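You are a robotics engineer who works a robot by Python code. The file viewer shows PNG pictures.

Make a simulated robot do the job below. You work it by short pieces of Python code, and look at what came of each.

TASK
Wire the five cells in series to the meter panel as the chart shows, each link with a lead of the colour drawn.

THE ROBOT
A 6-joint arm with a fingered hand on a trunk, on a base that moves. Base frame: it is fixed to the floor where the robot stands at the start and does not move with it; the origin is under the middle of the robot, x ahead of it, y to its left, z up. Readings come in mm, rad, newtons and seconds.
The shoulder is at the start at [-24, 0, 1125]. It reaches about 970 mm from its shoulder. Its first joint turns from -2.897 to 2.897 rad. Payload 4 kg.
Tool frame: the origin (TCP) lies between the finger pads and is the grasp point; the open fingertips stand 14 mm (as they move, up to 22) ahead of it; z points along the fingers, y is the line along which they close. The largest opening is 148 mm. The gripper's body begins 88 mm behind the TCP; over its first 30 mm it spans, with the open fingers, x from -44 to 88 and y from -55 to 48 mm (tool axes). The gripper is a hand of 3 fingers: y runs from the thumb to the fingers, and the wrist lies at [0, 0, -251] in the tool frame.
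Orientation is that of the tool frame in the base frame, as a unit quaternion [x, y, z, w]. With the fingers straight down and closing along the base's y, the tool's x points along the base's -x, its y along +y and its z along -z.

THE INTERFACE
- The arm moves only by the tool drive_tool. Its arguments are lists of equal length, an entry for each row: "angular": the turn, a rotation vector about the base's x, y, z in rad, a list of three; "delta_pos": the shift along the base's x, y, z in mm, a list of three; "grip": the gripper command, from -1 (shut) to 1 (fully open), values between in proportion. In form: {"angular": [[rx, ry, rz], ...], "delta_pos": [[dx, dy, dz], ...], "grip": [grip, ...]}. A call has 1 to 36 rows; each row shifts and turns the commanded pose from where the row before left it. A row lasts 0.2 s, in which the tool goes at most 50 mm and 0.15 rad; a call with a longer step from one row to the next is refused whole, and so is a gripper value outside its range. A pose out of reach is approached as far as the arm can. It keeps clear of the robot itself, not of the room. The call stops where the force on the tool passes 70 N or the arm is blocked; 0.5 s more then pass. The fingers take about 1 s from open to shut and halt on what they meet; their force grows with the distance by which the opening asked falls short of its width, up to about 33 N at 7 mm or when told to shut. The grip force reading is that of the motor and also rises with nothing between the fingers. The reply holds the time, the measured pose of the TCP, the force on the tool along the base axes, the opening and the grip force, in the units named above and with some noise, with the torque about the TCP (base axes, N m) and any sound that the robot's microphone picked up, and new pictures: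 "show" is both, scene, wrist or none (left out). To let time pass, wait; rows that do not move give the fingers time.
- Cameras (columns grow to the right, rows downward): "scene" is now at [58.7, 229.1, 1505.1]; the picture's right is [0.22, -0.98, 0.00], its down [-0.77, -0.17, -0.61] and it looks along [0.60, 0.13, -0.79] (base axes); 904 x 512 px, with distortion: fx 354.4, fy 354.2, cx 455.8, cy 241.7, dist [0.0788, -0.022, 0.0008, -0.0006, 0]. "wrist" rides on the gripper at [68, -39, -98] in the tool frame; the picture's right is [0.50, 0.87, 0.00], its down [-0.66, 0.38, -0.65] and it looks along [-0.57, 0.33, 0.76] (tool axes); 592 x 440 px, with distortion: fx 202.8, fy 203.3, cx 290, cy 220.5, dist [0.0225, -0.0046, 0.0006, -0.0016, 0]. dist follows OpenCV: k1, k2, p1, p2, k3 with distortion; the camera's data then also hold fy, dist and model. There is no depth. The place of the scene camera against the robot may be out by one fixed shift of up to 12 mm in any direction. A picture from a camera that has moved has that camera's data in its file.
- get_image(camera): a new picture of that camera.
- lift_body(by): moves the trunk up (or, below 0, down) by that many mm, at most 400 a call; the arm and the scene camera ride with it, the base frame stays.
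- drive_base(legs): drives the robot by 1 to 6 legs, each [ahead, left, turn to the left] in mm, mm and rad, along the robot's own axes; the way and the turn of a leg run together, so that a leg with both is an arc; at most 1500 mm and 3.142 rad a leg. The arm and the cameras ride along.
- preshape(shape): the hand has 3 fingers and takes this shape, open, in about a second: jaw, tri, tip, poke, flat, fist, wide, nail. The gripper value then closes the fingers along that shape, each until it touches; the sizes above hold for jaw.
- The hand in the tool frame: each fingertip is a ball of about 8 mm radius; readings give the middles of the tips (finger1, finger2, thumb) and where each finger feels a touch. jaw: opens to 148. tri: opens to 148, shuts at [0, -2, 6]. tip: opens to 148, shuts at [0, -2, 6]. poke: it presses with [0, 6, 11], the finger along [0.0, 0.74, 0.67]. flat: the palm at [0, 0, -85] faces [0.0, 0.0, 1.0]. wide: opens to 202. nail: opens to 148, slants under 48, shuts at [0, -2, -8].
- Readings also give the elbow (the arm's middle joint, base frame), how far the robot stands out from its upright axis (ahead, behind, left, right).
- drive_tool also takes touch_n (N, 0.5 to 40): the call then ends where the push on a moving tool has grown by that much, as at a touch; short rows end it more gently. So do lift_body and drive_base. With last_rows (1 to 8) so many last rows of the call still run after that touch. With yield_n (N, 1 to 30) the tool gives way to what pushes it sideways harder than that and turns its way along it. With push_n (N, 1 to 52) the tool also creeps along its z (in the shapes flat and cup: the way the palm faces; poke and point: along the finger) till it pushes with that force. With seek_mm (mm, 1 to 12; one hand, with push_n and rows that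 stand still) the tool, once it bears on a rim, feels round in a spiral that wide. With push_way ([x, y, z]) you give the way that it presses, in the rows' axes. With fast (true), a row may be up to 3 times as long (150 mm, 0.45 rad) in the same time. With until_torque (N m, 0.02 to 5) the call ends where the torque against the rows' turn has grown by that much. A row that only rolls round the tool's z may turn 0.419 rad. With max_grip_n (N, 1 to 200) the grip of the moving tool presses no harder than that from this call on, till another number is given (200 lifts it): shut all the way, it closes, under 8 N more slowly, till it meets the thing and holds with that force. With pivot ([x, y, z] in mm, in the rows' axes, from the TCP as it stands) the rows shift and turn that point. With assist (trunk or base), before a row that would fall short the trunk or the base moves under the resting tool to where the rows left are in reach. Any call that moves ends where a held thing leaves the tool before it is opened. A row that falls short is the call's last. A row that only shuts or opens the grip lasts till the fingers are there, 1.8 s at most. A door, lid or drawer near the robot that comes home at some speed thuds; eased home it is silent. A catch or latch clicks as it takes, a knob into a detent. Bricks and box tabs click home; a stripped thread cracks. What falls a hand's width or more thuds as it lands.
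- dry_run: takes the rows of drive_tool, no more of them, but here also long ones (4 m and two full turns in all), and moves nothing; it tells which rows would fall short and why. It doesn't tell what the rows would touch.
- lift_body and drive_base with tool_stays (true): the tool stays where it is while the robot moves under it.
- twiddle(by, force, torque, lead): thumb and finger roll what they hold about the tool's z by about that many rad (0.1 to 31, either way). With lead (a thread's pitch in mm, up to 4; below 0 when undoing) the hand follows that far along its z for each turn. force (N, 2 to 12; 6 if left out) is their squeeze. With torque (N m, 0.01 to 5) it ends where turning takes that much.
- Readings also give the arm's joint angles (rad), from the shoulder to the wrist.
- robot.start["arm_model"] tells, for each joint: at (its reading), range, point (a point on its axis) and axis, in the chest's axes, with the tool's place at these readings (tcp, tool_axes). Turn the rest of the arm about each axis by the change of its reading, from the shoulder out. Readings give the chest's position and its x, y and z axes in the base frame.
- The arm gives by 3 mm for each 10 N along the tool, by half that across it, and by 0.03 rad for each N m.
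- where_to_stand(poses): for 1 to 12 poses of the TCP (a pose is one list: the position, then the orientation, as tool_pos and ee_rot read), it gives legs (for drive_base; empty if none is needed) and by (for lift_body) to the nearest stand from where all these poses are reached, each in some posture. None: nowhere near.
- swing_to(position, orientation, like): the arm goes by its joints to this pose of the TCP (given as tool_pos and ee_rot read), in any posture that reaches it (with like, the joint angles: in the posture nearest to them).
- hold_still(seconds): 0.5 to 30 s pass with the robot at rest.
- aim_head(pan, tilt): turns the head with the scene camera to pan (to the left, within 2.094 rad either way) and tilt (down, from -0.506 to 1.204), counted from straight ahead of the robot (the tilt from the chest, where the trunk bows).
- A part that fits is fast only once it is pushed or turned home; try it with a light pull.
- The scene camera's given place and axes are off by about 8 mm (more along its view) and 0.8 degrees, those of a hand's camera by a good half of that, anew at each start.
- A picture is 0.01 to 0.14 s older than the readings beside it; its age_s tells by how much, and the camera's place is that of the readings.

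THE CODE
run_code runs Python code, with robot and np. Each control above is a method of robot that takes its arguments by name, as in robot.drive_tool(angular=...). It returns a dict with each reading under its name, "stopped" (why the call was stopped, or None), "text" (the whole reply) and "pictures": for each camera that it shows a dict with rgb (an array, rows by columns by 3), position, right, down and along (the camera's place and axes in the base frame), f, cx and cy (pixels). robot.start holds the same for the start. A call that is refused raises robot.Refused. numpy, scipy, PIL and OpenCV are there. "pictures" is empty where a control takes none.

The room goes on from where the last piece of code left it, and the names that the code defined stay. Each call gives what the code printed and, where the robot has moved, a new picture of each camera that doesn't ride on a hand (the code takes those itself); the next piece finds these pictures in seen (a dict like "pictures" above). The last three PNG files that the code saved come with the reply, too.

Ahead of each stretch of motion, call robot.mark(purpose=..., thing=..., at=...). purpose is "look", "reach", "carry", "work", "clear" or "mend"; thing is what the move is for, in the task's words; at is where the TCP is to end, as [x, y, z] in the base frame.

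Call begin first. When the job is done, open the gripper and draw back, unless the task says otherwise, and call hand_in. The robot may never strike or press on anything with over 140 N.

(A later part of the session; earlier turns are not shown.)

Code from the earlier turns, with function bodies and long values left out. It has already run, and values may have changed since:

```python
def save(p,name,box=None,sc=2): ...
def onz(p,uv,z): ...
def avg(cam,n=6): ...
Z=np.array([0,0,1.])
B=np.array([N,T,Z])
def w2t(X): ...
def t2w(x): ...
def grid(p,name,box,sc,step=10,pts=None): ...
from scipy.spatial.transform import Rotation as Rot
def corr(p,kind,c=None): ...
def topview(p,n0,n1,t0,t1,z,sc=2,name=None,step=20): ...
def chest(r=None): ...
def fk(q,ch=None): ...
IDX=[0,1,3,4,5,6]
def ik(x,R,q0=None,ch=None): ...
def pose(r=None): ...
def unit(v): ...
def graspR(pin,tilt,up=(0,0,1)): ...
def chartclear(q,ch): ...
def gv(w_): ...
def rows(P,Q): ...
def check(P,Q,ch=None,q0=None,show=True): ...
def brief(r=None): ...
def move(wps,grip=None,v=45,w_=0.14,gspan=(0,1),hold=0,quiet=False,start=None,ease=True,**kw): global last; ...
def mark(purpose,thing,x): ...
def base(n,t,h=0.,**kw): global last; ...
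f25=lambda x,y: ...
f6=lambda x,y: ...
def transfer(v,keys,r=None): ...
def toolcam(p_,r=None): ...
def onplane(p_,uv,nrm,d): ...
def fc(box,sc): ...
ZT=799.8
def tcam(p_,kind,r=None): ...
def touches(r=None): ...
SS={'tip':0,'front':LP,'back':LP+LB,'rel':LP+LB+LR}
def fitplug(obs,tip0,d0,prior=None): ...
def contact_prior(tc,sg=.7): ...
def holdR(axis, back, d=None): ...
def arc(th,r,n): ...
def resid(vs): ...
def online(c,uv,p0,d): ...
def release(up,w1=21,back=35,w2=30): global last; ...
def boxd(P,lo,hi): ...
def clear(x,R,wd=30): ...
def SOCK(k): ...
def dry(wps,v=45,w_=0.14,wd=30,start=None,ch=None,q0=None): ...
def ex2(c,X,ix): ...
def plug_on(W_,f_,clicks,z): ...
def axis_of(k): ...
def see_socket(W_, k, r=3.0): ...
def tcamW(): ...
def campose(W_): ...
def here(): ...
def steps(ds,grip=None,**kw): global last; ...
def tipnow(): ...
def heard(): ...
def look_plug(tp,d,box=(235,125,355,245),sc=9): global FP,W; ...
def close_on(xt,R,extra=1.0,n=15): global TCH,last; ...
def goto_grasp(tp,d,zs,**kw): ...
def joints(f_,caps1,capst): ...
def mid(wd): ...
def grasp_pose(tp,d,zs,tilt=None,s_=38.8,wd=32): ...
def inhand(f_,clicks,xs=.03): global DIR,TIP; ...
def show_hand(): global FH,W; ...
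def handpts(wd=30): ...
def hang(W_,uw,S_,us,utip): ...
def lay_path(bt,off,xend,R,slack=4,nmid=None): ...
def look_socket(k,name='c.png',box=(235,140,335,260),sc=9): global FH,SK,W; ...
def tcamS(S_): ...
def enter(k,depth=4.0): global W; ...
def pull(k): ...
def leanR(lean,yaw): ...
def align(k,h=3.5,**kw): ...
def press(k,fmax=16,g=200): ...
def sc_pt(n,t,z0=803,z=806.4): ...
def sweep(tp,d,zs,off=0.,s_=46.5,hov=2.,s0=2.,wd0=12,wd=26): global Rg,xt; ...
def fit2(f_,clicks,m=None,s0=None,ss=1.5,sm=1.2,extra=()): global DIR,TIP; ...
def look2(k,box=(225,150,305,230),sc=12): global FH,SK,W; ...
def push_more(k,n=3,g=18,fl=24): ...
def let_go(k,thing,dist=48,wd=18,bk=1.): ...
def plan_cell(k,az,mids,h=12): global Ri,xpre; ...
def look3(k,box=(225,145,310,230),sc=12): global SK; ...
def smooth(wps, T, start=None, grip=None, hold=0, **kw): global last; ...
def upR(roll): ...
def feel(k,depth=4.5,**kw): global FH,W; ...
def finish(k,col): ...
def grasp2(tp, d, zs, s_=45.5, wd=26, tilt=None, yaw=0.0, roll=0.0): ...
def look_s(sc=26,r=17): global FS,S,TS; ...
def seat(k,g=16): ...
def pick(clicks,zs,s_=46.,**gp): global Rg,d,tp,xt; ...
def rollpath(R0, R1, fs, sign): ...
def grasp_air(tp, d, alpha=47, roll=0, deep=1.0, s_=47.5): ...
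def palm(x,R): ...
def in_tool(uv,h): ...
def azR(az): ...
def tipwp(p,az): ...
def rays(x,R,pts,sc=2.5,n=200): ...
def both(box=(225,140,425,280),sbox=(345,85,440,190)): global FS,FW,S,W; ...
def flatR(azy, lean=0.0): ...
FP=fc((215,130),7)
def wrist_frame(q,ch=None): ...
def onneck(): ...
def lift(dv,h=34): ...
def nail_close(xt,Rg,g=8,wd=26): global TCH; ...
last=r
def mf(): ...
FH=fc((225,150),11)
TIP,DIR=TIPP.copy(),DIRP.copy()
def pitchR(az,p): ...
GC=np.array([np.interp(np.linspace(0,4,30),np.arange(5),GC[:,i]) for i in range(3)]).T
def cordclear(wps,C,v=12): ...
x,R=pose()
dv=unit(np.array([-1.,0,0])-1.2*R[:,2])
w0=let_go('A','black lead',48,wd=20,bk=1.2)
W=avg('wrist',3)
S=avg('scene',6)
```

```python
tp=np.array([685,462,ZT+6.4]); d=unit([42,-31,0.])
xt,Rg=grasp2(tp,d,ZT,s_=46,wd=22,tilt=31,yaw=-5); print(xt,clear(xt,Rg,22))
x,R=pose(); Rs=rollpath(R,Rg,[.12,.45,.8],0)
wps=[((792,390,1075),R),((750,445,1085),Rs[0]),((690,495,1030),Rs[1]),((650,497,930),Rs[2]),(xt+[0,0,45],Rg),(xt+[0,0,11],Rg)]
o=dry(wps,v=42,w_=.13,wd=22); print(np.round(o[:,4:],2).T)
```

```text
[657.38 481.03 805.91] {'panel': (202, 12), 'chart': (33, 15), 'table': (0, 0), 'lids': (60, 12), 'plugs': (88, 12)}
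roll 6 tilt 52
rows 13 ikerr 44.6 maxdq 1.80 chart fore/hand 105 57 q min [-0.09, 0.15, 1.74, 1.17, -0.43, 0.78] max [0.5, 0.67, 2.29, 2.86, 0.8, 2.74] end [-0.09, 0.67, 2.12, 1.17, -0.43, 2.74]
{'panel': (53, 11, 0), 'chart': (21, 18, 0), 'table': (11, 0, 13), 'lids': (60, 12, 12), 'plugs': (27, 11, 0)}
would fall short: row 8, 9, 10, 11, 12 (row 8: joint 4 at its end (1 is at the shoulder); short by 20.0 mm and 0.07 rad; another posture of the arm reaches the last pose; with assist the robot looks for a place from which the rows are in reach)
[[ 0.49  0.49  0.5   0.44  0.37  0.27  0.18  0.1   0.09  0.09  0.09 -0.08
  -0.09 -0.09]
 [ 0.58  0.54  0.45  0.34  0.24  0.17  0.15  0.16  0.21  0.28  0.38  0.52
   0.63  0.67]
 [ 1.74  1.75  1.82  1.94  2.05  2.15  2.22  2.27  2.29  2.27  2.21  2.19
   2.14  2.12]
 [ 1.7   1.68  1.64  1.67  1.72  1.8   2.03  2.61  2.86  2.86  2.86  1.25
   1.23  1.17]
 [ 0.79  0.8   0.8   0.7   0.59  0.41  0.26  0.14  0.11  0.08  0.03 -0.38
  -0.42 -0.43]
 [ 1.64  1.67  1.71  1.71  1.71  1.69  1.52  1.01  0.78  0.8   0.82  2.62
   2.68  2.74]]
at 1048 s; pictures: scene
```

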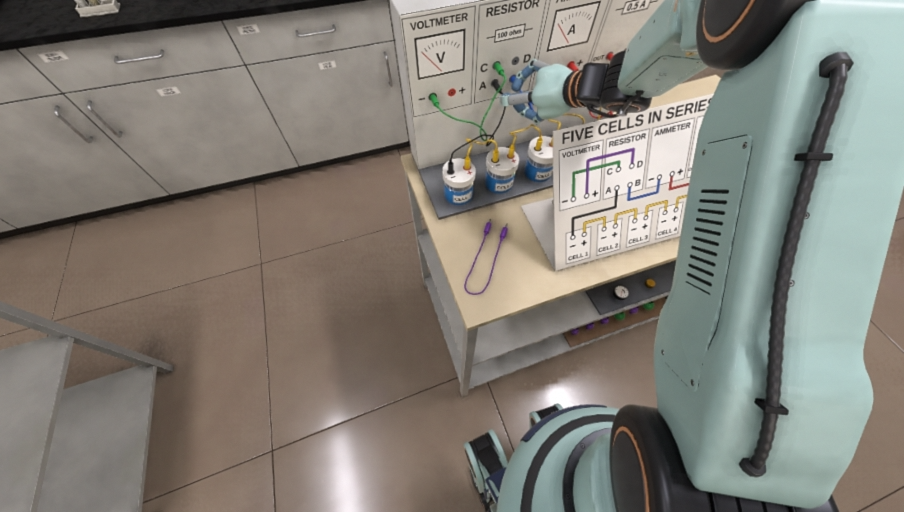

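```python
for k in ('V+','D'):
  for ro in (-45,-35,-28,-20,-10,0,10,20,28,35,45):
    Ru_=upR(ro); x_=SOCK(k)+[15.5,0,0]-Ru_@TIP
    print(k,ro,{a:b for a,b in clear(x_,Ru_,8).items() if a in('chart','plugs')},clear(x_,Ru_,20)['plugs'])
x,R=pose()
wps=[((795,392,1075),R),((755,440,1090),pitchR(22,48)),((705,480,1070),pitchR(5,70)),((668,490,990),pitchR(-30,72)),((655,484,900),pitchR(-41,62)),(xt+[0,0,45],Rg),(xt+[0,0,11],Rg)]
o=dry(wps,v=42,w_=.13,wd=22); print(np.round(o[:,4:],2).T)
```

```text
V+ -45 {'chart': (19, 20), 'plugs': (18, 6)} (17, 6)
V+ -35 {'chart': (38, 20), 'plugs': (14, 6)} (13, 6)
V+ -28 {'chart': (51, 20), 'plugs': (12, 6)} (10, 6)
V+ -20 {'chart': (67, 20), 'plugs': (9, 6)} (7, 6)
V+ -10 {'chart': (86, 19), 'plugs': (7, 6)} (5, 6)
V+ 0 {'chart': (102, 19), 'plugs': (7, 6)} (5, 6)
V+ 10 {'chart': (117, 19), 'plugs': (8, 6)} (7, 6)
V+ 20 {'chart': (127, 4), 'plugs': (10, 6)} (11, 6)
V+ 28 {'chart': (132, 4), 'plugs': (13, 6)} (15, 6)
V+ 35 {'chart': (136, 4), 'plugs': (16, 6)} (18, 6)
V+ 45 {'chart': (143, 4), 'plugs': (17, 11)} (18, 11)
D -45 {'chart': (59, 20), 'plugs': (15, 1)} (15, 1)
D -35 {'chart': (71, 19), 'plugs': (14, 6)} (13, 6)
D -28 {'chart': (77, 19), 'plugs': (12, 6)} (10, 6)
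D -20 {'chart': (83, 19), 'plugs': (9, 6)} (7, 6)
D -10 {'chart': (86, 18), 'plugs': (8, 6)} (5, 6)
D 0 {'chart': (87, 18), 'plugs': (7, 6)} (6, 6)
D 10 {'chart': (86, 18), 'plugs': (8, 6)} (8, 6)
D 20 {'chart': (83, 19), 'plugs': (11, 6)} (11, 6)
D 28 {'chart': (78, 19), 'plugs': (14, 6)} (15, 6)
D 35 {'chart': (74, 19), 'plugs': (16, 6)} (16, 6)
D 45 {'chart': (69, 19), 'plugs': (16, 6)} (15, 6)
rows 29 ikerr 78.0 maxdq 1.51 chart fore/hand 80 37 q min [-0.09, 0.39, 1.08, -0.04, -0.43, 1.58] max [0.49, 0.67, 2.14, 2.26, 1.62, 3.0] end [-0.09, 0.67, 2.12, 1.17, -0.43, 2.74]
{'panel': (52, 15, 11), 'chart': (0, 15, 23), 'table': (11, 0, 29), 'lids': (43, 12, 22), 'plugs': (27, 11, 0)}
would fall short: row 15, 16, 17, 18, 19, 20, 21, 22, 23, 24, 25, 26, 27, 28 (row 15: joint 6 at its end (1 is at the shoulder); short by 6.0 mm and 0.052 rad; another posture of the arm reaches the last pose; with assist the robot looks for a place from which the rows are in reach)
[[ 0.49  0.49  0.49  0.47  0.45  0.42  0.39  0.35  0.31  0.27  0.22  0.17
   0.14  0.11  0.08  0.09  0.13  0.17  0.21  0.26  0.29  0.29  0.27  0.23
   0.18  0.12 -0.01 -0.06 -0.09 -0.09]
 [ 0.58  0.54  0.44  0.41  0.4   0.39  0.4   0.42  0.44  0.46  0.49  0.51
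   0.55  0.58  0.62  0.65  0.63  0.6   0.58  0.56  0.54  0.55  0.55  0.52
   0.5   0.5   0.53  0.55  0.63  0.67]
 [ 1.74  1.76  1.81  1.77  1.71  1.65  1.58  1.5   1.42  1.35  1.28  1.23
   1.17  1.13  1.1   1.08  1.16  1.26  1.37  1.5   1.65  1.79  1.91  2.
   2.08  2.14  2.05  2.11  2.14  2.12]
 [ 1.7   1.69  1.62  1.4   1.17  0.95  0.75  0.57  0.42  0.28  0.16  0.05
   0.   -0.02 -0.04 -0.02  0.05  0.13  0.22  0.32  0.43  0.51  0.62  0.66
   0.7   0.74  2.26  1.59  1.23  1.17]
 [ 0.79  0.79  0.79  0.75  0.75  0.77  0.82  0.89  0.97  1.06  1.15  1.23
   1.35  1.45  1.55  1.62  1.57  1.49  1.39  1.27  1.08  0.87  0.64  0.44
   0.25  0.05 -0.3  -0.33 -0.42 -0.43]
 [ 1.64  1.66  1.73  1.88  2.04  2.19  2.32  2.43  2.51  2.56  2.6   2.62
   2.74  2.86  2.96  3.    3.    3.    3.    3.    3.    3.    3.    3.
   3.    3.    1.58  2.28  2.67  2.74]]
at 1048 s; pictures: scene
```

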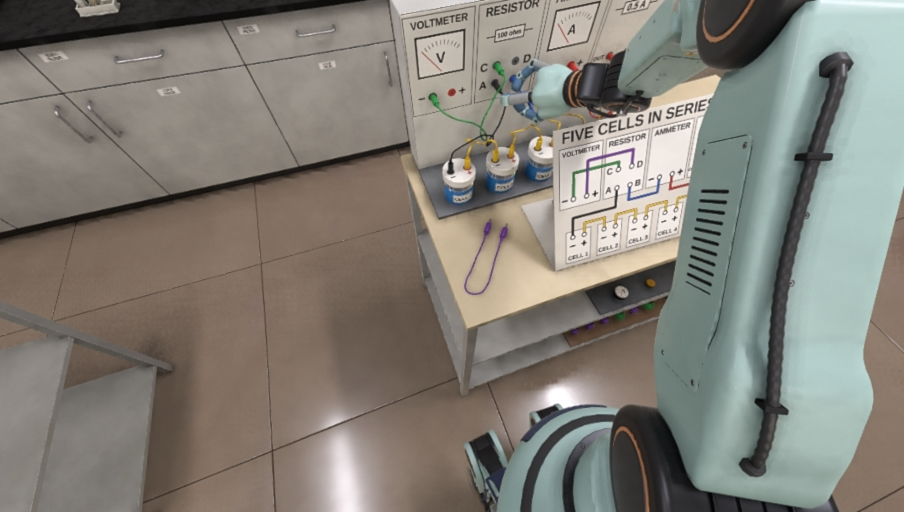

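```python
def jcheck(qa,qb,wd=22,n=16):
    ch=chest(); o=[]
    for u in np.linspace(0,1,n):
        q=qa*(1-u)+qb*u; x_,R_,_=fk(q,ch); c=clear(x_,R_,wd); print('%.2f'%u,np.round(x_),chartclear(q,ch),{k:v[0] for k,v in c.items()})
x,R=pose()
xa=np.array([765,425,1090.]); qa,e=ik(xa,R); print(qa,e)
qb,e=ik(xt+[0,0,55],Rg,[-0.09,0.6,0,2.12,1.17,-0.43,2.74]); print(qb,e)
jcheck(qa,qb)
o=dry([((797,386,1062),R),(xa,R)],v=35,wd=22)
```

```text
[0.46 0.33 0.   1.96 1.7  0.77 1.67] 4.862420467137813e-13
[-0.09  0.56  0.    2.15  1.36 -0.4   2.53] 1.9213894475665619e-13
0.00 [ 765.  425. 1090.] [184, 82] {'panel': 104, 'chart': 30, 'table': 254, 'lids': 156, 'plugs': 90}
0.07 [ 761.  433. 1063.] [172, 65] {'panel': 106, 'chart': 11, 'table': 232, 'lids': 132, 'plugs': 79}
0.13 [ 756.  441. 1037.] [161, 52] {'panel': 109, 'chart': -3, 'table': 209, 'lids': 110, 'plugs': 77}
0.20 [ 750.  448. 1013.] [150, 44] {'panel': 114, 'chart': 5, 'table': 187, 'lids': 90, 'plugs': 71}
0.27 [742. 454. 990.] [140, 43] {'panel': 121, 'chart': 4, 'table': 167, 'lids': 75, 'plugs': 61}
0.33 [734. 460. 969.] [133, 48] {'panel': 128, 'chart': -11, 'table': 149, 'lids': 66, 'plugs': 51}
0.40 [725. 464. 950.] [128, 58] {'panel': 136, 'chart': -10, 'table': 132, 'lids': 56, 'plugs': 42}
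0.47 [716. 468. 932.] [127, 67] {'panel': 144, 'chart': -1, 'table': 117, 'lids': 43, 'plugs': 37}
0.53 [707. 471. 917.] [129, 77] {'panel': 152, 'chart': -1, 'table': 104, 'lids': 36, 'plugs': 40}
0.60 [698. 474. 903.] [135, 87] {'panel': 160, 'chart': -4, 'table': 92, 'lids': 36, 'plugs': 48}
0.67 [690. 475. 891.] [142, 96] {'panel': 168, 'chart': -4, 'table': 82, 'lids': 40, 'plugs': 53}
0.73 [681. 477. 881.] [153, 104] {'panel': 176, 'chart': -1, 'table': 74, 'lids': 45, 'plugs': 59}
0.80 [674. 478. 874.] [164, 111] {'panel': 183, 'chart': 6, 'table': 67, 'lids': 50, 'plugs': 67}
0.87 [668. 479. 868.] [177, 117] {'panel': 190, 'chart': 13, 'table': 62, 'lids': 54, 'plugs': 75}
0.93 [662. 480. 863.] [190, 122] {'panel': 196, 'chart': 22, 'table': 58, 'lids': 58, 'plugs': 80}
1.00 [657. 481. 861.] [203, 127] {'panel': 202, 'chart': 30, 'table': 55, 'lids': 62, 'plugs': 84}
rows 5 ikerr 0.0 maxdq 0.07 chart fore/hand 105 57 q min [0.46, 0.33, 1.74, 1.66, 0.77, 1.64] max [0.5, 0.58, 1.96, 1.7, 0.8, 1.69] end [0.46, 0.33, 1.96, 1.7, 0.77, 1.67]
{'panel': (53, 11, 0), 'chart': (21, 18, 0), 'table': (192, 2, 0), 'lids': (92, 2, 0), 'plugs': (27, 11, 0)}
every row is in reach
at 1048 s; pictures: scene
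```

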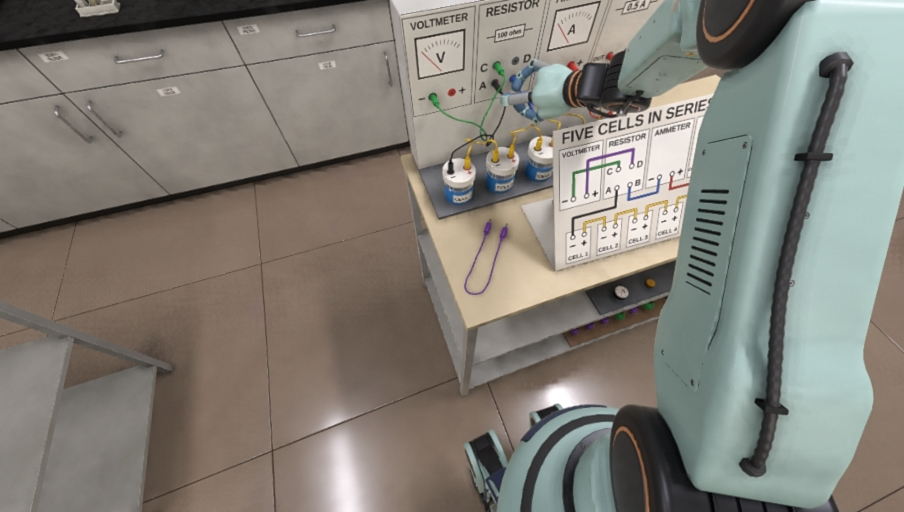

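```python
xa=np.array([752,480,1100.]); qa,e=ik(xa,R); print(qa,e)
xb=np.array([672,512,935.]); Rb=Rg; qb,e=ik(xb,Rb,[-0.09,0.6,0,2.12,1.17,-0.43,2.74]); print(qb,e)
jcheck(qa,qb,n=12)
o=dry([((797,386,1062),R),((775,420,1092),R),(xa,R)],v=35,wd=22)
o=dry([(xt+[2,6,55],Rg),(xt+[0,0,11],Rg)],v=30,wd=22,start=(xb,Rb),q0=qb)
```

```text
[0.35 0.24 0.   2.07 1.81 0.69 1.62] 2.333853547015312e-13
[-0.16  0.4   0.    2.1   1.88 -0.45  2.03] 3.06440641994705e-13
0.00 [ 752.  480. 1100.] [199, 106] {'panel': 117, 'chart': 51, 'table': 264, 'lids': 170, 'plugs': 125}
0.09 [ 753.  486. 1076.] [190, 100] {'panel': 115, 'chart': 43, 'table': 246, 'lids': 149, 'plugs': 115}
0.18 [ 751.  491. 1054.] [184, 97] {'panel': 116, 'chart': 29, 'table': 226, 'lids': 129, 'plugs': 103}
0.27 [ 747.  495. 1033.] [180, 97] {'panel': 118, 'chart': 15, 'table': 208, 'lids': 112, 'plugs': 89}
0.36 [ 742.  499. 1013.] [179, 101] {'panel': 123, 'chart': 6, 'table': 191, 'lids': 97, 'plugs': 76}
0.45 [735. 503. 995.] [181, 108] {'panel': 129, 'chart': 4, 'table': 176, 'lids': 86, 'plugs': 68}
0.55 [727. 506. 980.] [186, 116] {'panel': 137, 'chart': 10, 'table': 163, 'lids': 74, 'plugs': 61}
0.64 [717. 508. 966.] [194, 125] {'panel': 146, 'chart': 20, 'table': 152, 'lids': 67, 'plugs': 56}
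0.73 [707. 510. 954.] [204, 133] {'panel': 156, 'chart': 30, 'table': 143, 'lids': 62, 'plugs': 57}
0.82 [696. 511. 945.] [216, 140] {'panel': 166, 'chart': 41, 'table': 136, 'lids': 59, 'plugs': 61}
0.91 [684. 512. 939.] [229, 148] {'panel': 176, 'chart': 53, 'table': 132, 'lids': 61, 'plugs': 67}
1.00 [672. 512. 935.] [244, 154] {'panel': 187, 'chart': 67, 'table': 130, 'lids': 68, 'plugs': 76}
rows 6 ikerr 0.0 maxdq 0.08 chart fore/hand 105 57 q min [0.35, 0.24, 1.74, 1.66, 0.69, 1.62] max [0.5, 0.58, 2.07, 1.81, 0.8, 1.71] end [0.35, 0.24, 2.07, 1.81, 0.69, 1.62]
{'panel': (53, 11, 0), 'chart': (21, 18, 0), 'table': (192, 2, 0), 'lids': (92, 2, 0), 'plugs': (27, 11, 0)}
every row is in reach
rows 6 ikerr 0.0 maxdq 0.17 chart fore/hand 193 133 q min [-0.16, 0.4, 2.1, 1.17, -0.45, 2.03] max [-0.09, 0.67, 2.14, 1.88, -0.41, 2.74] end [-0.09, 0.67, 2.12, 1.17, -0.43, 2.74]
{'panel': (187, 12, 0), 'chart': (31, 15, 5), 'table': (11, 0, 6), 'lids': (56, 11, 3), 'plugs': (75, 11, 1)}
at 1048 s; pictures: scene
```

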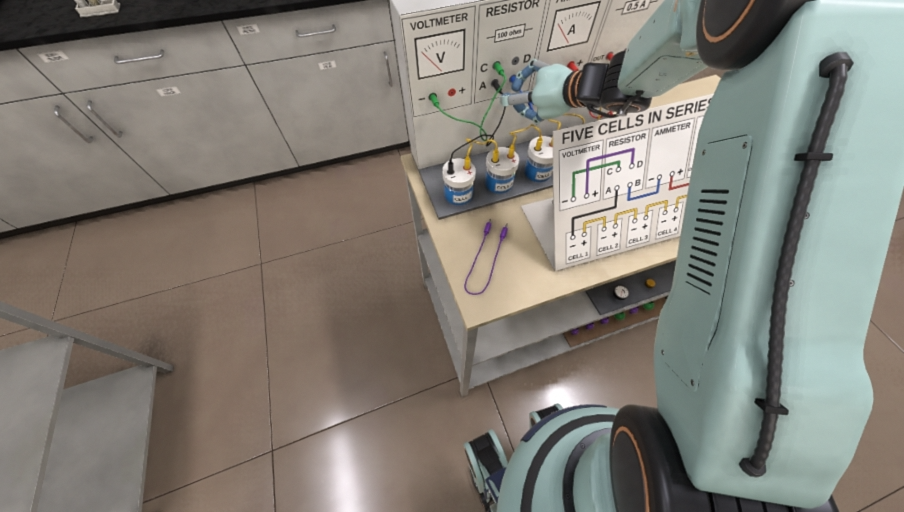

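```python
def handR(az,p):
    a=np.radians(az); return graspR((np.cos(a),np.sin(a),0),np.radians(90-p))
xa=np.array([792,392,1088.]); qa,e=ik(xa,R); print(qa,e)
xb=np.array([695,520,1070.]); Rb=handR(-33,45); qb,e=ik(xb,Rb,[-0.09,0.3,0,2.12,1.7,-0.5,2.0]); print(qb,e)
jcheck(qa,qb,n=12)
o=dry([((803,382,1052),R),(xa,R)],v=25,wd=22)
o=dry([((672,512,965),handR(-39,55)),(xt+[2,6,55],Rg),(xt+[0,0,11],Rg)],v=40,wd=22,start=(xb,Rb),q0=qb)
```

```text
[0.49 0.42 0.   1.82 1.62 0.79 1.75] 2.4835243763009853e-13
[-0.23  0.15  0.    2.13  1.76 -0.57  1.96] 5.599034357621594e-13
0.00 [ 792.  392. 1088.] [170, 94] {'panel': 77, 'chart': 43, 'table': 252, 'lids': 154, 'plugs': 64}
0.09 [ 796.  410. 1078.] [170, 93] {'panel': 73, 'chart': 43, 'table': 246, 'lids': 147, 'plugs': 55}
0.18 [ 797.  426. 1069.] [171, 92] {'panel': 72, 'chart': 41, 'table': 241, 'lids': 140, 'plugs': 55}
0.27 [ 794.  442. 1062.] [173, 95] {'panel': 73, 'chart': 41, 'table': 236, 'lids': 135, 'plugs': 58}
0.36 [ 790.  456. 1056.] [180, 101] {'panel': 78, 'chart': 48, 'table': 232, 'lids': 132, 'plugs': 67}
0.45 [ 782.  469. 1052.] [192, 110] {'panel': 85, 'chart': 59, 'table': 231, 'lids': 131, 'plugs': 80}
0.55 [ 772.  481. 1050.] [209, 120] {'panel': 95, 'chart': 60, 'table': 231, 'lids': 133, 'plugs': 90}
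0.64 [ 760.  492. 1050.] [228, 131] {'panel': 107, 'chart': 64, 'table': 233, 'lids': 135, 'plugs': 98}
0.73 [ 746.  501. 1052.] [249, 142] {'panel': 121, 'chart': 74, 'table': 236, 'lids': 140, 'plugs': 109}
0.82 [ 731.  508. 1056.] [272, 155] {'panel': 136, 'chart': 90, 'table': 242, 'lids': 148, 'plugs': 120}
0.91 [ 713.  515. 1062.] [295, 168] {'panel': 154, 'chart': 104, 'table': 249, 'lids': 157, 'plugs': 131}
1.00 [ 695.  520. 1070.] [318, 182] {'panel': 172, 'chart': 113, 'table': 259, 'lids': 168, 'plugs': 146}
rows 4 ikerr 0.0 maxdq 0.06 chart fore/hand 105 57 q min [0.49, 0.42, 1.74, 1.62, 0.79, 1.64] max [0.5, 0.58, 1.82, 1.7, 0.8, 1.75] end [0.49, 0.42, 1.82, 1.62, 0.79, 1.75]
{'panel': (53, 11, 0), 'chart': (21, 18, 0), 'table': (192, 2, 0), 'lids': (92, 2, 0), 'plugs': (27, 11, 0)}
every row is in reach
rows 8 ikerr 0.0 maxdq 0.19 chart fore/hand 193 134 q min [-0.23, 0.15, 2.12, 1.17, -0.57, 1.96] max [-0.09, 0.67, 2.16, 1.78, -0.41, 2.74] end [-0.09, 0.67, 2.12, 1.17, -0.43, 2.74]
{'panel': (172, 11, 0), 'chart': (31, 15, 8), 'table': (11, 0, 8), 'lids': (57, 11, 6), 'plugs': (78, 11, 5)}
at 1048 s; pictures: scene
```

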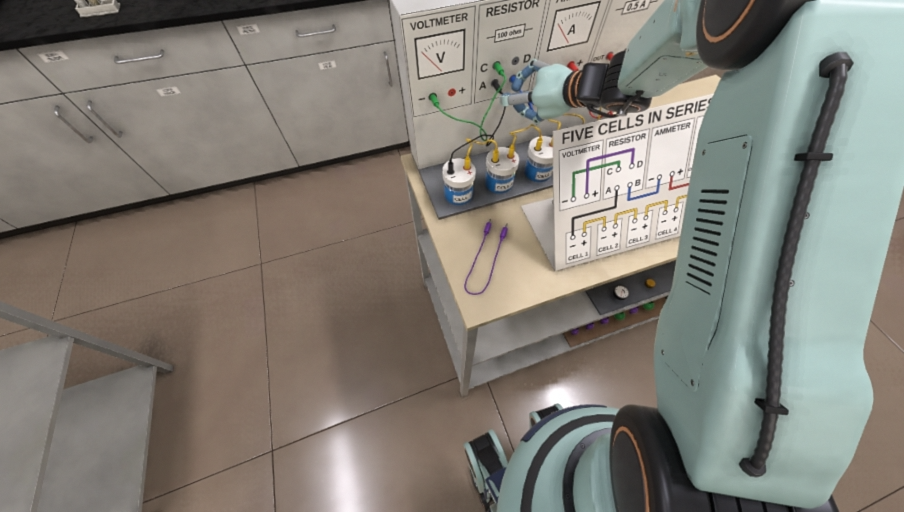

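```python
x,R=pose(); xa=np.array([790,392,1092.])
wps=[(x-20*R[:,2]+[0,0,3],R),((791,378,1066),R),(xa,R)]
o=dry(wps,v=20,wd=22); print(cordclear(wps,GC))
assert o[:,2].min()>55
mark('reach','purple lead',xt)
move(wps,v=24,grip=gv(22))
print(touches())
if not any(touches()) and not last['stopped']:
    quat=Rot.from_matrix(B.T@Rb).as_quat()
    last=robot.swing_to(position=t2w(xb).tolist(),orientation=quat.tolist(),like=qb.tolist()); brief(); print(last['joint angles'])
```

```text
rows 6 ikerr 0.0 maxdq 0.04 chart fore/hand 105 57 q min [0.49, 0.41, 1.74, 1.61, 0.79, 1.64] max [0.52, 0.58, 1.82, 1.7, 0.82, 1.76] end [0.5, 0.41, 1.82, 1.61, 0.79, 1.76]
{'panel': (53, 11, 0), 'chart': (20, 18, 1), 'table': (192, 2, 0), 'lids': (92, 2, 0), 'plugs': (27, 11, 0)}
every row is in reach
[(8, 17), (13, 16), (15, 50), (12, 50), (12, 48), (16, 48), (23, 48), (32, 48), (36, 48)]
t=1048.9 x [ 790.46  391.55 1092.9 ] z [0.778, 0.36, -0.515] y [-0.628, 0.481, -0.612] F [-0.48 -0.99 -0.1 ] w 21.1 gf 0.0 tips [[15.5, 8.8, -8.2], [-16.3, 10.4, -8.4], [-0.2, -18.9, -8.3]] stop None
  | joints allow a turn about the tool's z of: [1.222, -4.712]
  | stops so far: 1
[None, None, None]
t=1051.0 x [ 695.91  519.78 1068.8 ] z [0.589, -0.387, -0.71] y [-0.595, 0.387, -0.705] F [-0.46 -0.19 -0.1 ] w 21.0 gf 0.1 tips [[15.5, 8.8, -8.2], [-16.3, 10.4, -8.4], [-0.2, -18.9, -8.3]] stop None
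  | stops so far: 1
[-0.227, 0.155, 0.0, 2.119, 1.777, -0.574, 1.948]
at 1051 s; pictures: scene
```

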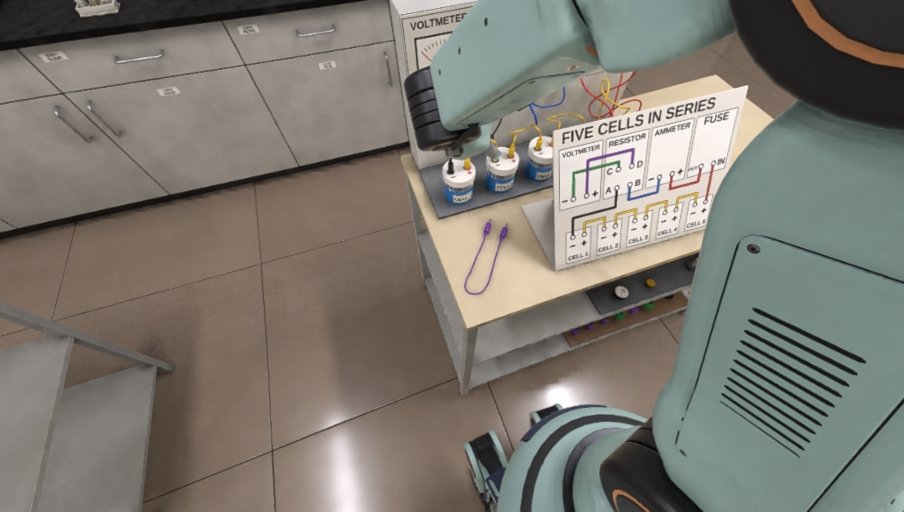

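```python
wps=[((672,512,965),handR(-39,55)),(xt+[2,6,55],Rg),(xt+[0,0,11],Rg)]
o=dry(wps,v=40,wd=22)
move(wps,v=36,hold=2); print(last['joint angles'])
look_plug(tp,d,(225,125,345,245),8)
save(W,'w.png',(0,0,592,440),2)
```

```text
rows 8 ikerr 0.0 maxdq 0.19 chart fore/hand 193 134 q min [-0.23, 0.16, 2.12, 1.17, -0.57, 1.96] max [-0.09, 0.67, 2.16, 1.78, -0.41, 2.74] end [-0.09, 0.67, 2.12, 1.17, -0.43, 2.74]
{'panel': (171, 11, 0), 'chart': (31, 15, 8), 'table': (11, 0, 8), 'lids': (57, 11, 6), 'plugs': (78, 11, 5)}
every row is in reach
t=1053.5 x [657.37 479.87 818.  ] z [0.394, -0.343, -0.853] y [-0.64, 0.564, -0.522] F [-0.6   0.36  1.1 ] w 21.0 gf 0.1 tips [[15.5, 8.8, -8.2], [-16.3, 10.4, -8.4], [-0.2, -18.9, -8.3]] stop None
  | mean force: [0.11, 0.11, -0.08]
  | joints allow a turn about the tool's z of: [0.175, -5.76]
  | stops so far: 1
[-0.089, 0.672, 0.0, 2.129, 1.148, -0.438, 2.761]
pred {'tip': [255.0, 459.0], 'front': [393.0, 565.0], 'back': [641.0, 755.0], 'rel': [739.0, 830.0]}
at 1053 s; pictures: scene, c.png, w.png
```

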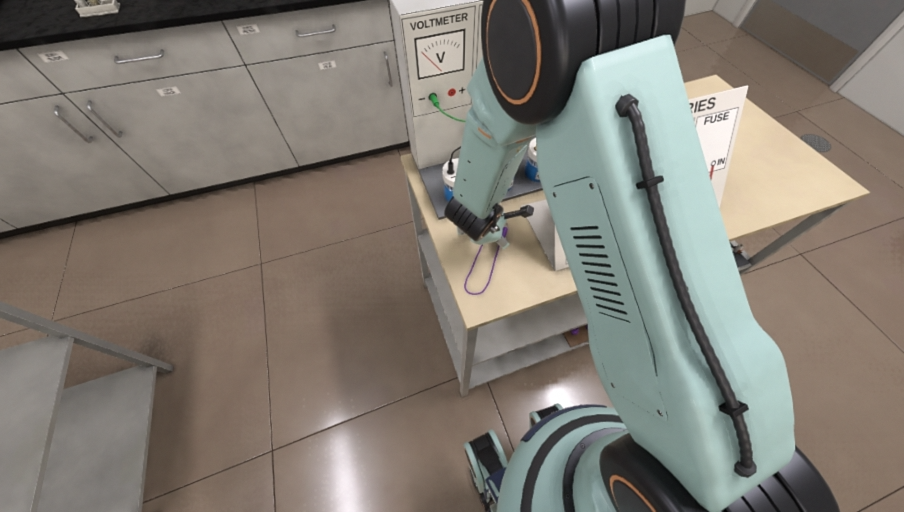

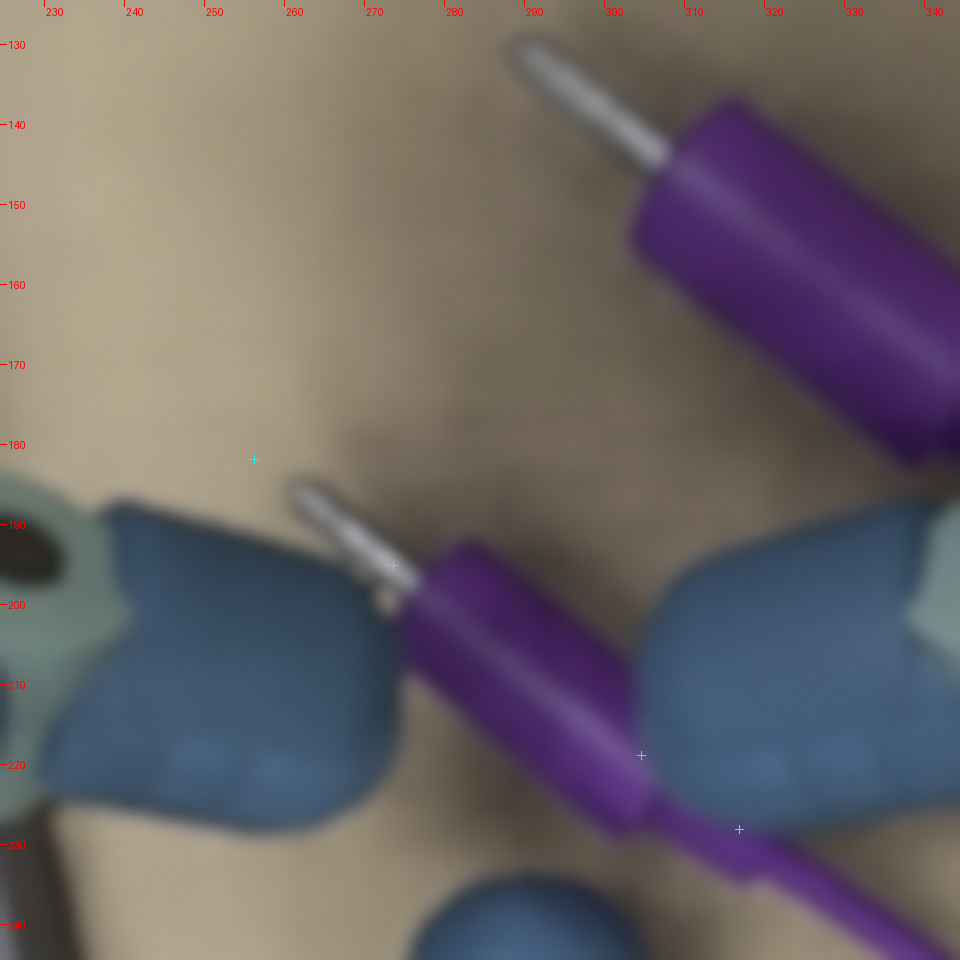

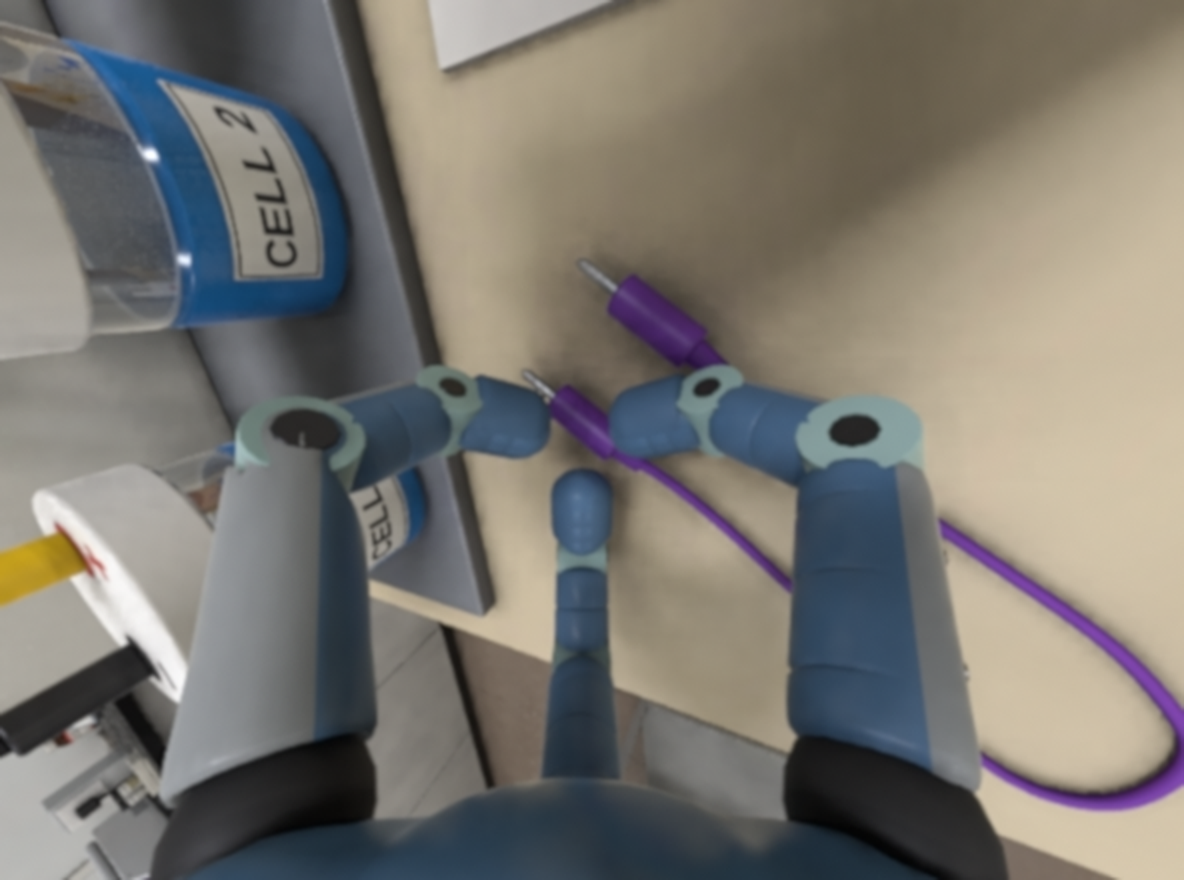

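```python
tp,d=plug_on(W,FP,{'tip':(295,486),'front':(430,595),'back':(655,790),'rel':(762,862)},ZT)
tp2,d2=plug_on(W,FP,{'tip':(520,45),'front':(682,172),'back':(960,398)},ZT)
print(np.degrees(np.arctan2(d[1],d[0])))
for yaw in (0,-3,-5):
    xt,R2=grasp2(tp,d,ZT,s_=46,wd=22,tilt=31,yaw=yaw); x,R=here(); J=xt+R2@handpts(22)[1,:3]
    e=J-tp2; s2=-e@d2; print(yaw,xt-x,'turn %.1f'%np.degrees(Rot.from_matrix(R2@R.T).magnitude()),'joint',J,'s2 %.1f lat %.1f'%(s2,np.linalg.norm((e+s2*d2)[:2])))
```

```text
plug tip [681.96 463.83 806.2 ] dir [ 0.78 -0.62 -0.  ] scale 0.97
plug tip [655.99 432.65 806.2 ] dir [ 0.76 -0.65 -0.  ] scale 0.96
-38.56663016266776
0 [ -0.36   3.36 -11.58] turn 2.7 joint [615.02 474.02 810.01] s2 58.0 lat 4.9
-3 [ -0.79   2.86 -11.58] turn 0.5 joint [614.09 475.66 810.01] s2 59.8 lat 5.6
-5 [ -1.08   2.54 -11.58] turn 2.4 joint [613.52 476.79 810.01] s2 61.0 lat 6.1
at 1053 s; pictures: none, as the robot has not moved
```

```python
xt,R2=grasp2(tp,d,ZT,s_=46,wd=22,tilt=31,yaw=-3); xt=xt+1.2*np.cross(Z,d)
ok=nail_close(xt,Rg,wd=22); print(ok)
if ok:
    mark('carry','purple lead to voltmeter +',SOCK('V+')+[-9,0,0]-upR(28)@TIP); lift((-4,10))
else: show_hand()
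```

```text
down [ 0.17 -0.12  0.48] [0.45 0.55 2.  ] [None, [-15.8, 14.9, -1.6], None]
closed [[10.5, 6.5, -8.9], [-10.0, 5.4, -8.8], [0.4, -14.2, -10.2]] [[3.6, 6.8, -1.8], [-3.2, 5.5, -1.9], [-0.1, -8.2, -2.1]] 5.0 [-0.12  0.19  4.9 ]
True
t=1059.0 x [648.01 497.82 838.8 ] z [0.394, -0.343, -0.853] y [-0.64, 0.564, -0.522] F [ 0.03 -0.14  0.6 ] w 8.7 gf 9.0 tips [[8.7, 5.3, -8.6], [-10.0, 5.4, -8.8], [-0.1, -10.2, -9.4]] stop None
  | touch: [[3.2, 4.6, -2.6], [-3.5, 5.1, -3.4], [0.3, -5.4, -2.5]]
  | joints allow a turn about the tool's z of: [0.349, -5.585]
  | stops so far: 1
at 1060 s; pictures: scene, c.png
```

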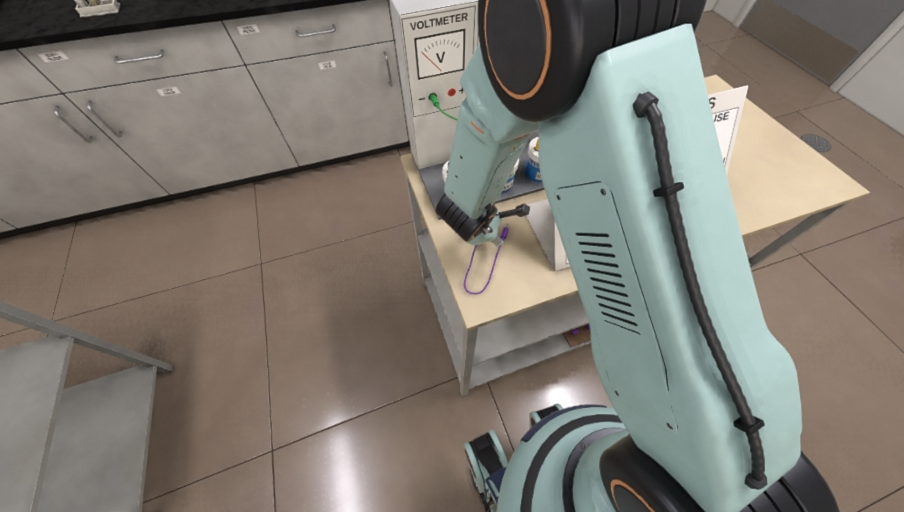

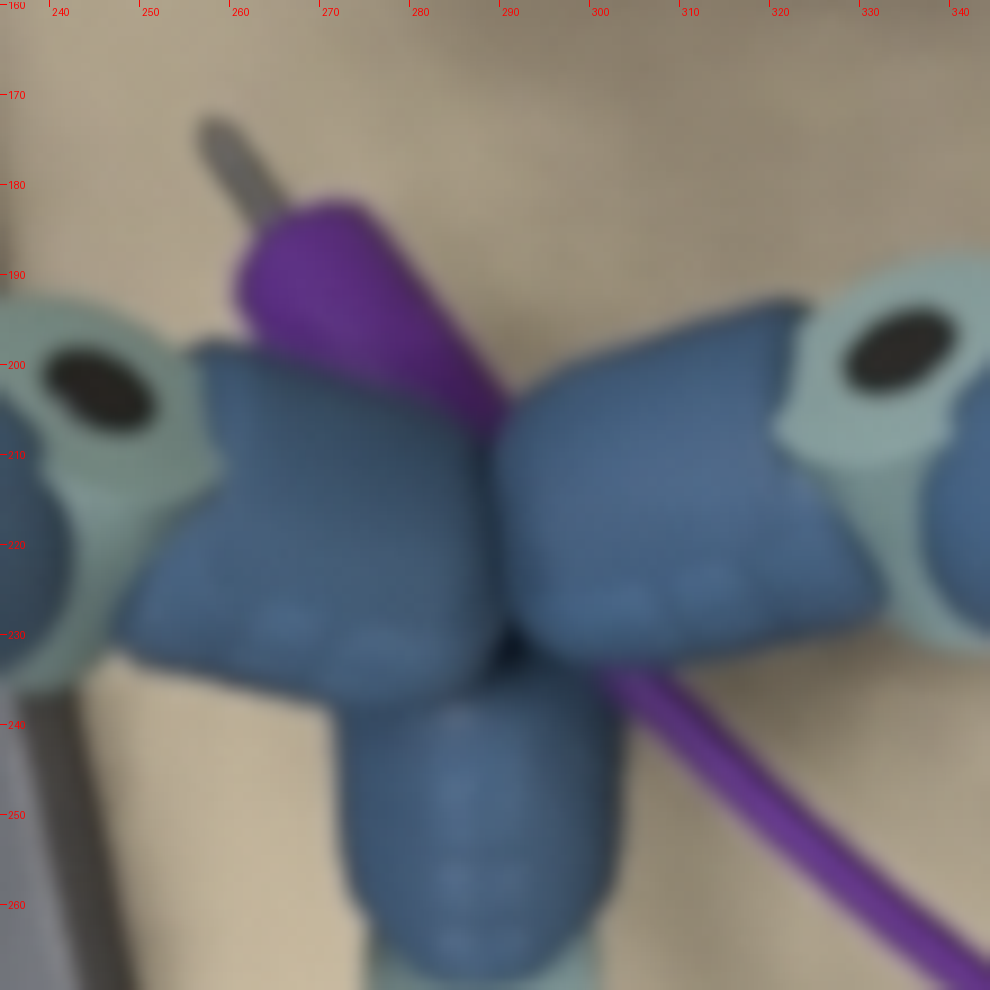

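```python
fit2(FH,{'tip':(208,122),'front':(300,253)},s0=47.5,ss=.8)
Ru=upR(28); x,R=pose(); Rs=rollpath(R,Ru,[.25,.6,.9],0)
wps=[((632,535,930),Rs[0]),((628,562,1040),Rs[1]),((632,570,1130),Rs[2]),((635,571,1182),Ru)]
o=dry(wps,v=30,wd=8); print(np.round(o[:,4:],2).T)
q_=np.zeros(7); q_[IDX]=o[-1,4:]
w2=[((638,574,1160),Ru),((660,572,1148),Ru),((712,558,1128),Ru),((772,524,1082),Ru),((820,492,1028),Ru),(SOCK('V+')+[-9,0,0]-Ru@TIP,Ru)]
o=dry(w2,v=30,wd=8,start=(np.array([635,571,1182.]),Ru),q0=q_)
```

```text
tip [ -1.58 -24.9   34.33] dir [-0.026, -0.614, 0.789] alpha 37.9 res [-0.4 -0.   0.8  0.1  0.  -0.2 -0.4 -0.3  0.3] sd [0.7  0.38 1.06]
s 47.8
roll -47 tilt 29
rows 14 ikerr 0.0 maxdq 0.13 chart fore/hand 217 145 q min [-0.42, -0.19, 2.17, 1.25, -0.66, 1.41] max [-0.13, 0.61, 2.38, 1.6, -0.44, 2.7] end [-0.42, -0.19, 2.32, 1.6, -0.66, 1.41]
{'panel': (215, 12, 0), 'chart': (47, 15, 0), 'table': (35, 0, 0), 'lids': (65, 12, 0), 'plugs': (94, 12, 0)}
every row is in reach
[[-0.13 -0.15 -0.18 -0.22 -0.25 -0.28 -0.31 -0.34 -0.36 -0.38 -0.39 -0.4
  -0.41 -0.42 -0.42]
 [ 0.61  0.58  0.52  0.45  0.38  0.31  0.24  0.18  0.11  0.05 -0.01 -0.07
  -0.12 -0.17 -0.19]
 [ 2.17  2.19  2.24  2.28  2.31  2.33  2.35  2.37  2.38  2.38  2.38  2.37
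   2.36  2.33  2.32]
 [ 1.25  1.25  1.26  1.28  1.32  1.35  1.38  1.41  1.44  1.46  1.48  1.49
   1.53  1.58  1.6 ]
 [-0.44 -0.45 -0.48 -0.5  -0.51 -0.54 -0.56 -0.59 -0.6  -0.62 -0.64 -0.65
  -0.65 -0.66 -0.66]
 [ 2.7   2.68  2.64  2.57  2.49  2.39  2.29  2.19  2.07  1.96  1.84  1.73
   1.6   1.47  1.41]]
rows 11 ikerr 0.0 maxdq 0.10 chart fore/hand 195 155 q min [-0.42, -0.19, 1.88, 0.84, -0.66, 1.41] max [-0.06, 0.5, 2.34, 1.6, -0.47, 2.04] end [-0.06, 0.5, 1.88, 0.84, -0.47, 2.03]
{'panel': (35, 11, 11), 'chart': (107, 4, 9), 'table': (191, 7, 11), 'lids': (90, 7, 11), 'plugs': (29, 10, 11)}
at 1060 s; pictures: scene
```

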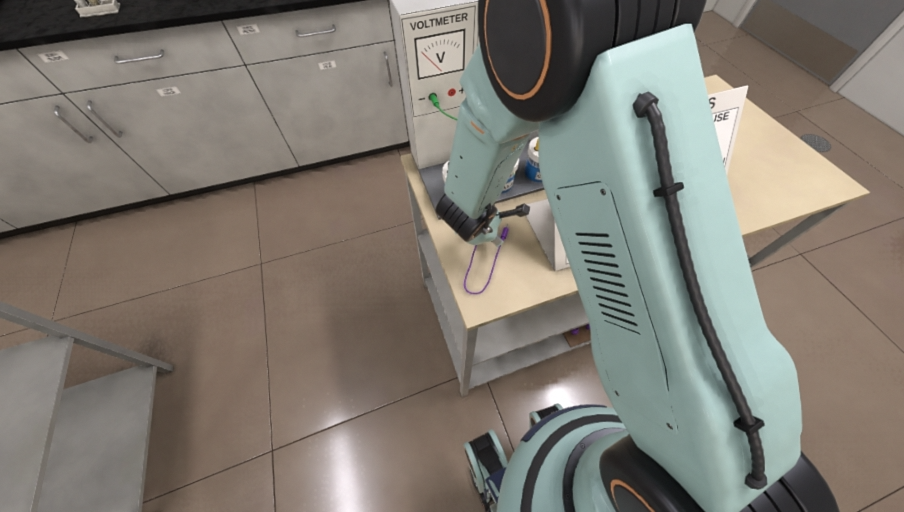

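```python
smooth(wps,4.6,hold=2)
S=avg('scene',4); save(S,'s.png',(330,60,620,340),3)
W=avg('wrist',3); save(W,'w.png',(0,0,592,440),2)
```

```text
t=1064.7 x [ 634.81  570.23 1181.3 ] z [0.784, -0.291, -0.548] y [-0.62, -0.328, -0.712] F [-0.38  0.34 -1.1 ] w 3.1 gf 8.8 tips [[7.7, 2.2, -8.2], [-8.4, 2.4, -8.1], [0.4, -6.7, -9.9]] stop None
  | mean force: [0.17, 0.04, -0.45]
  | touch: [[3.8, 2.3, -4.1], [-2.7, 3.1, -3.8], [0.3, -1.8, -5.1]]
  | joints allow a turn about the tool's z of: [1.571, -4.363]
  | stops so far: 1
at 1066 s; pictures: scene, s.png, w.png
```

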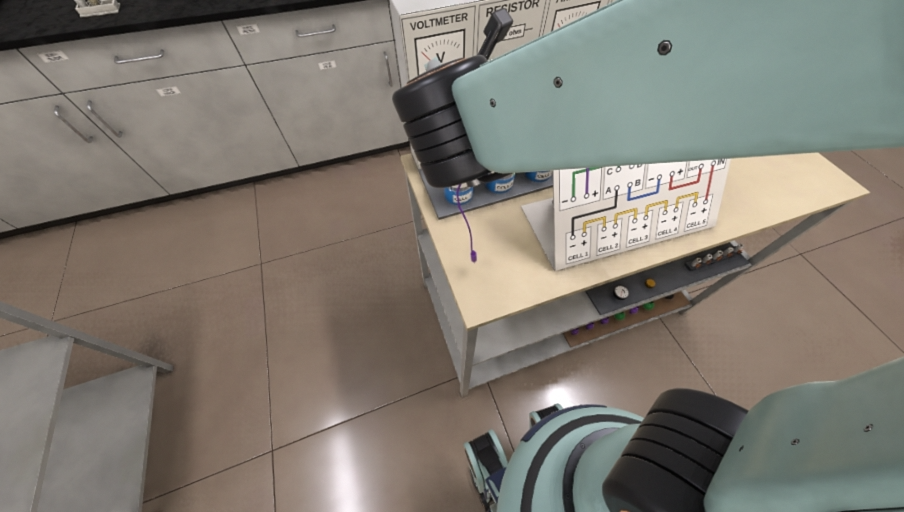

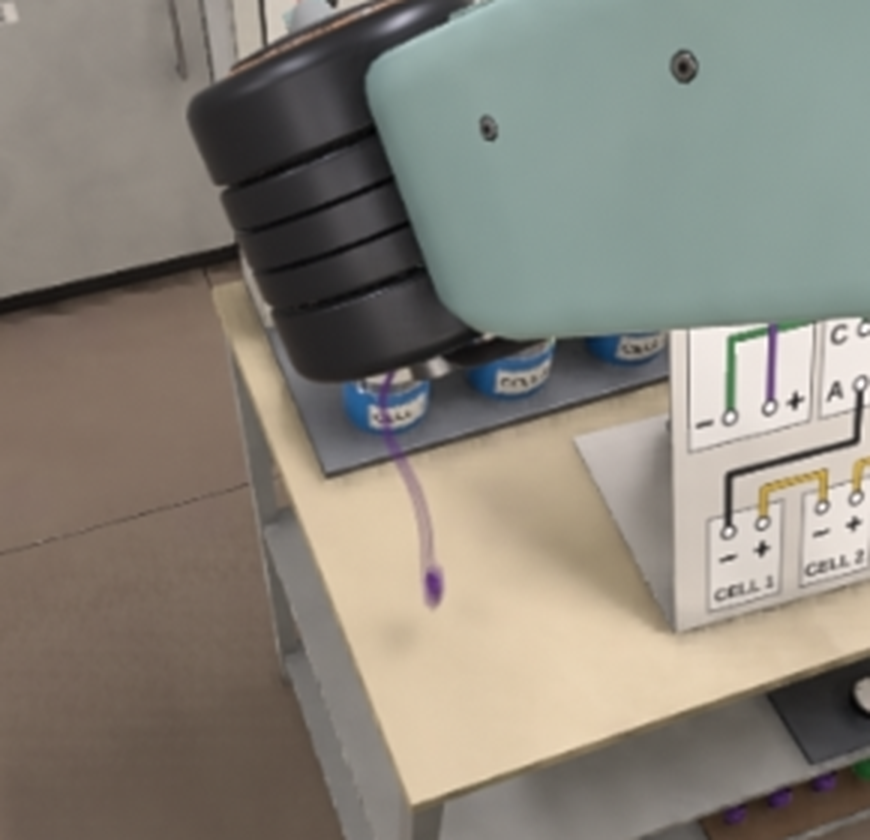

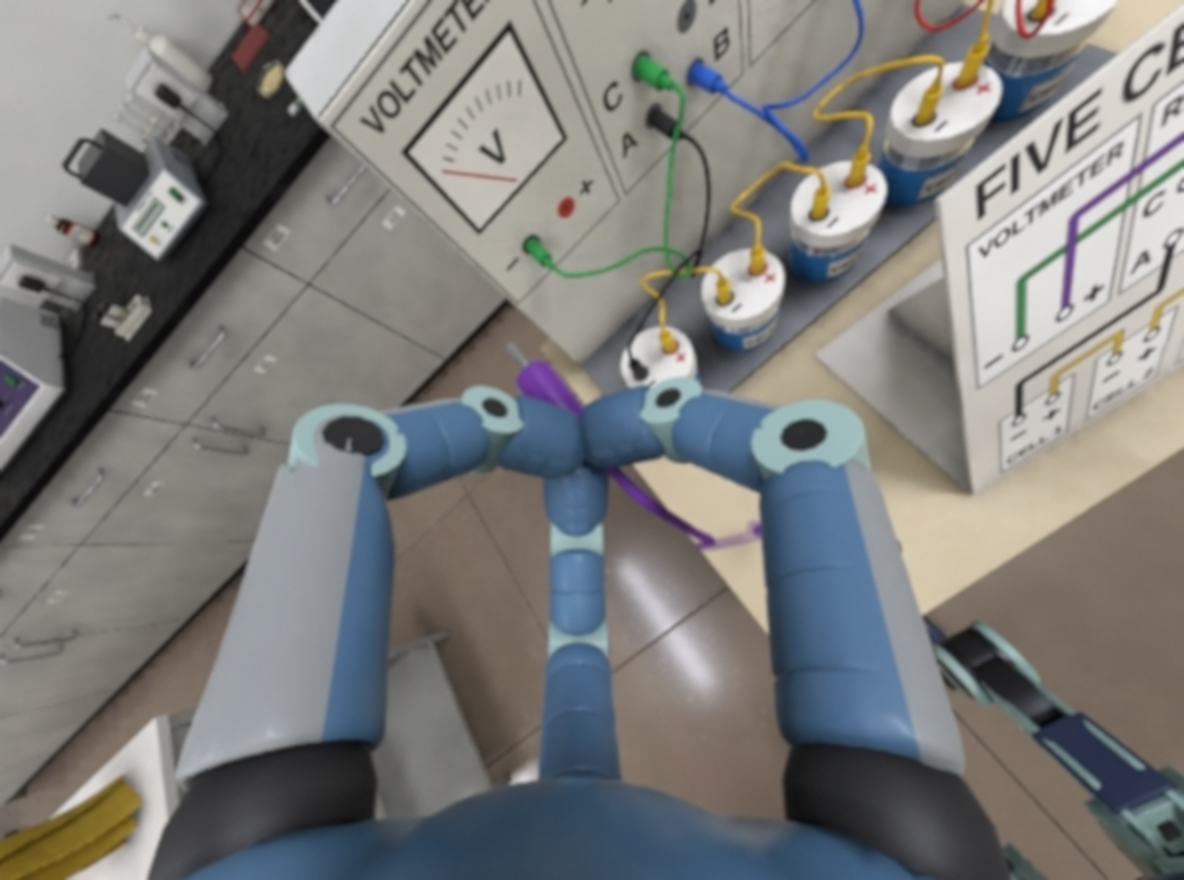

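```python
S=avg('scene',4); grid(S,'s.png',(440,225,510,295),12,10)
show_hand(); print(touches())
cs=corr(S,'s')
for z_ in (815,825,840): print(z_,w2t(onz(cs,(473.5,262),z_)))
```

```text
[[3.8, 2.3, -4.1], [-2.7, 3.1, -3.8], [0.3, -1.8, -5.1]]
815 [580.9  546.27 815.  ]
825 [575.79 548.73 825.  ]
840 [568.13 552.42 840.  ]
at 1071 s; pictures: s.png, c.png
```

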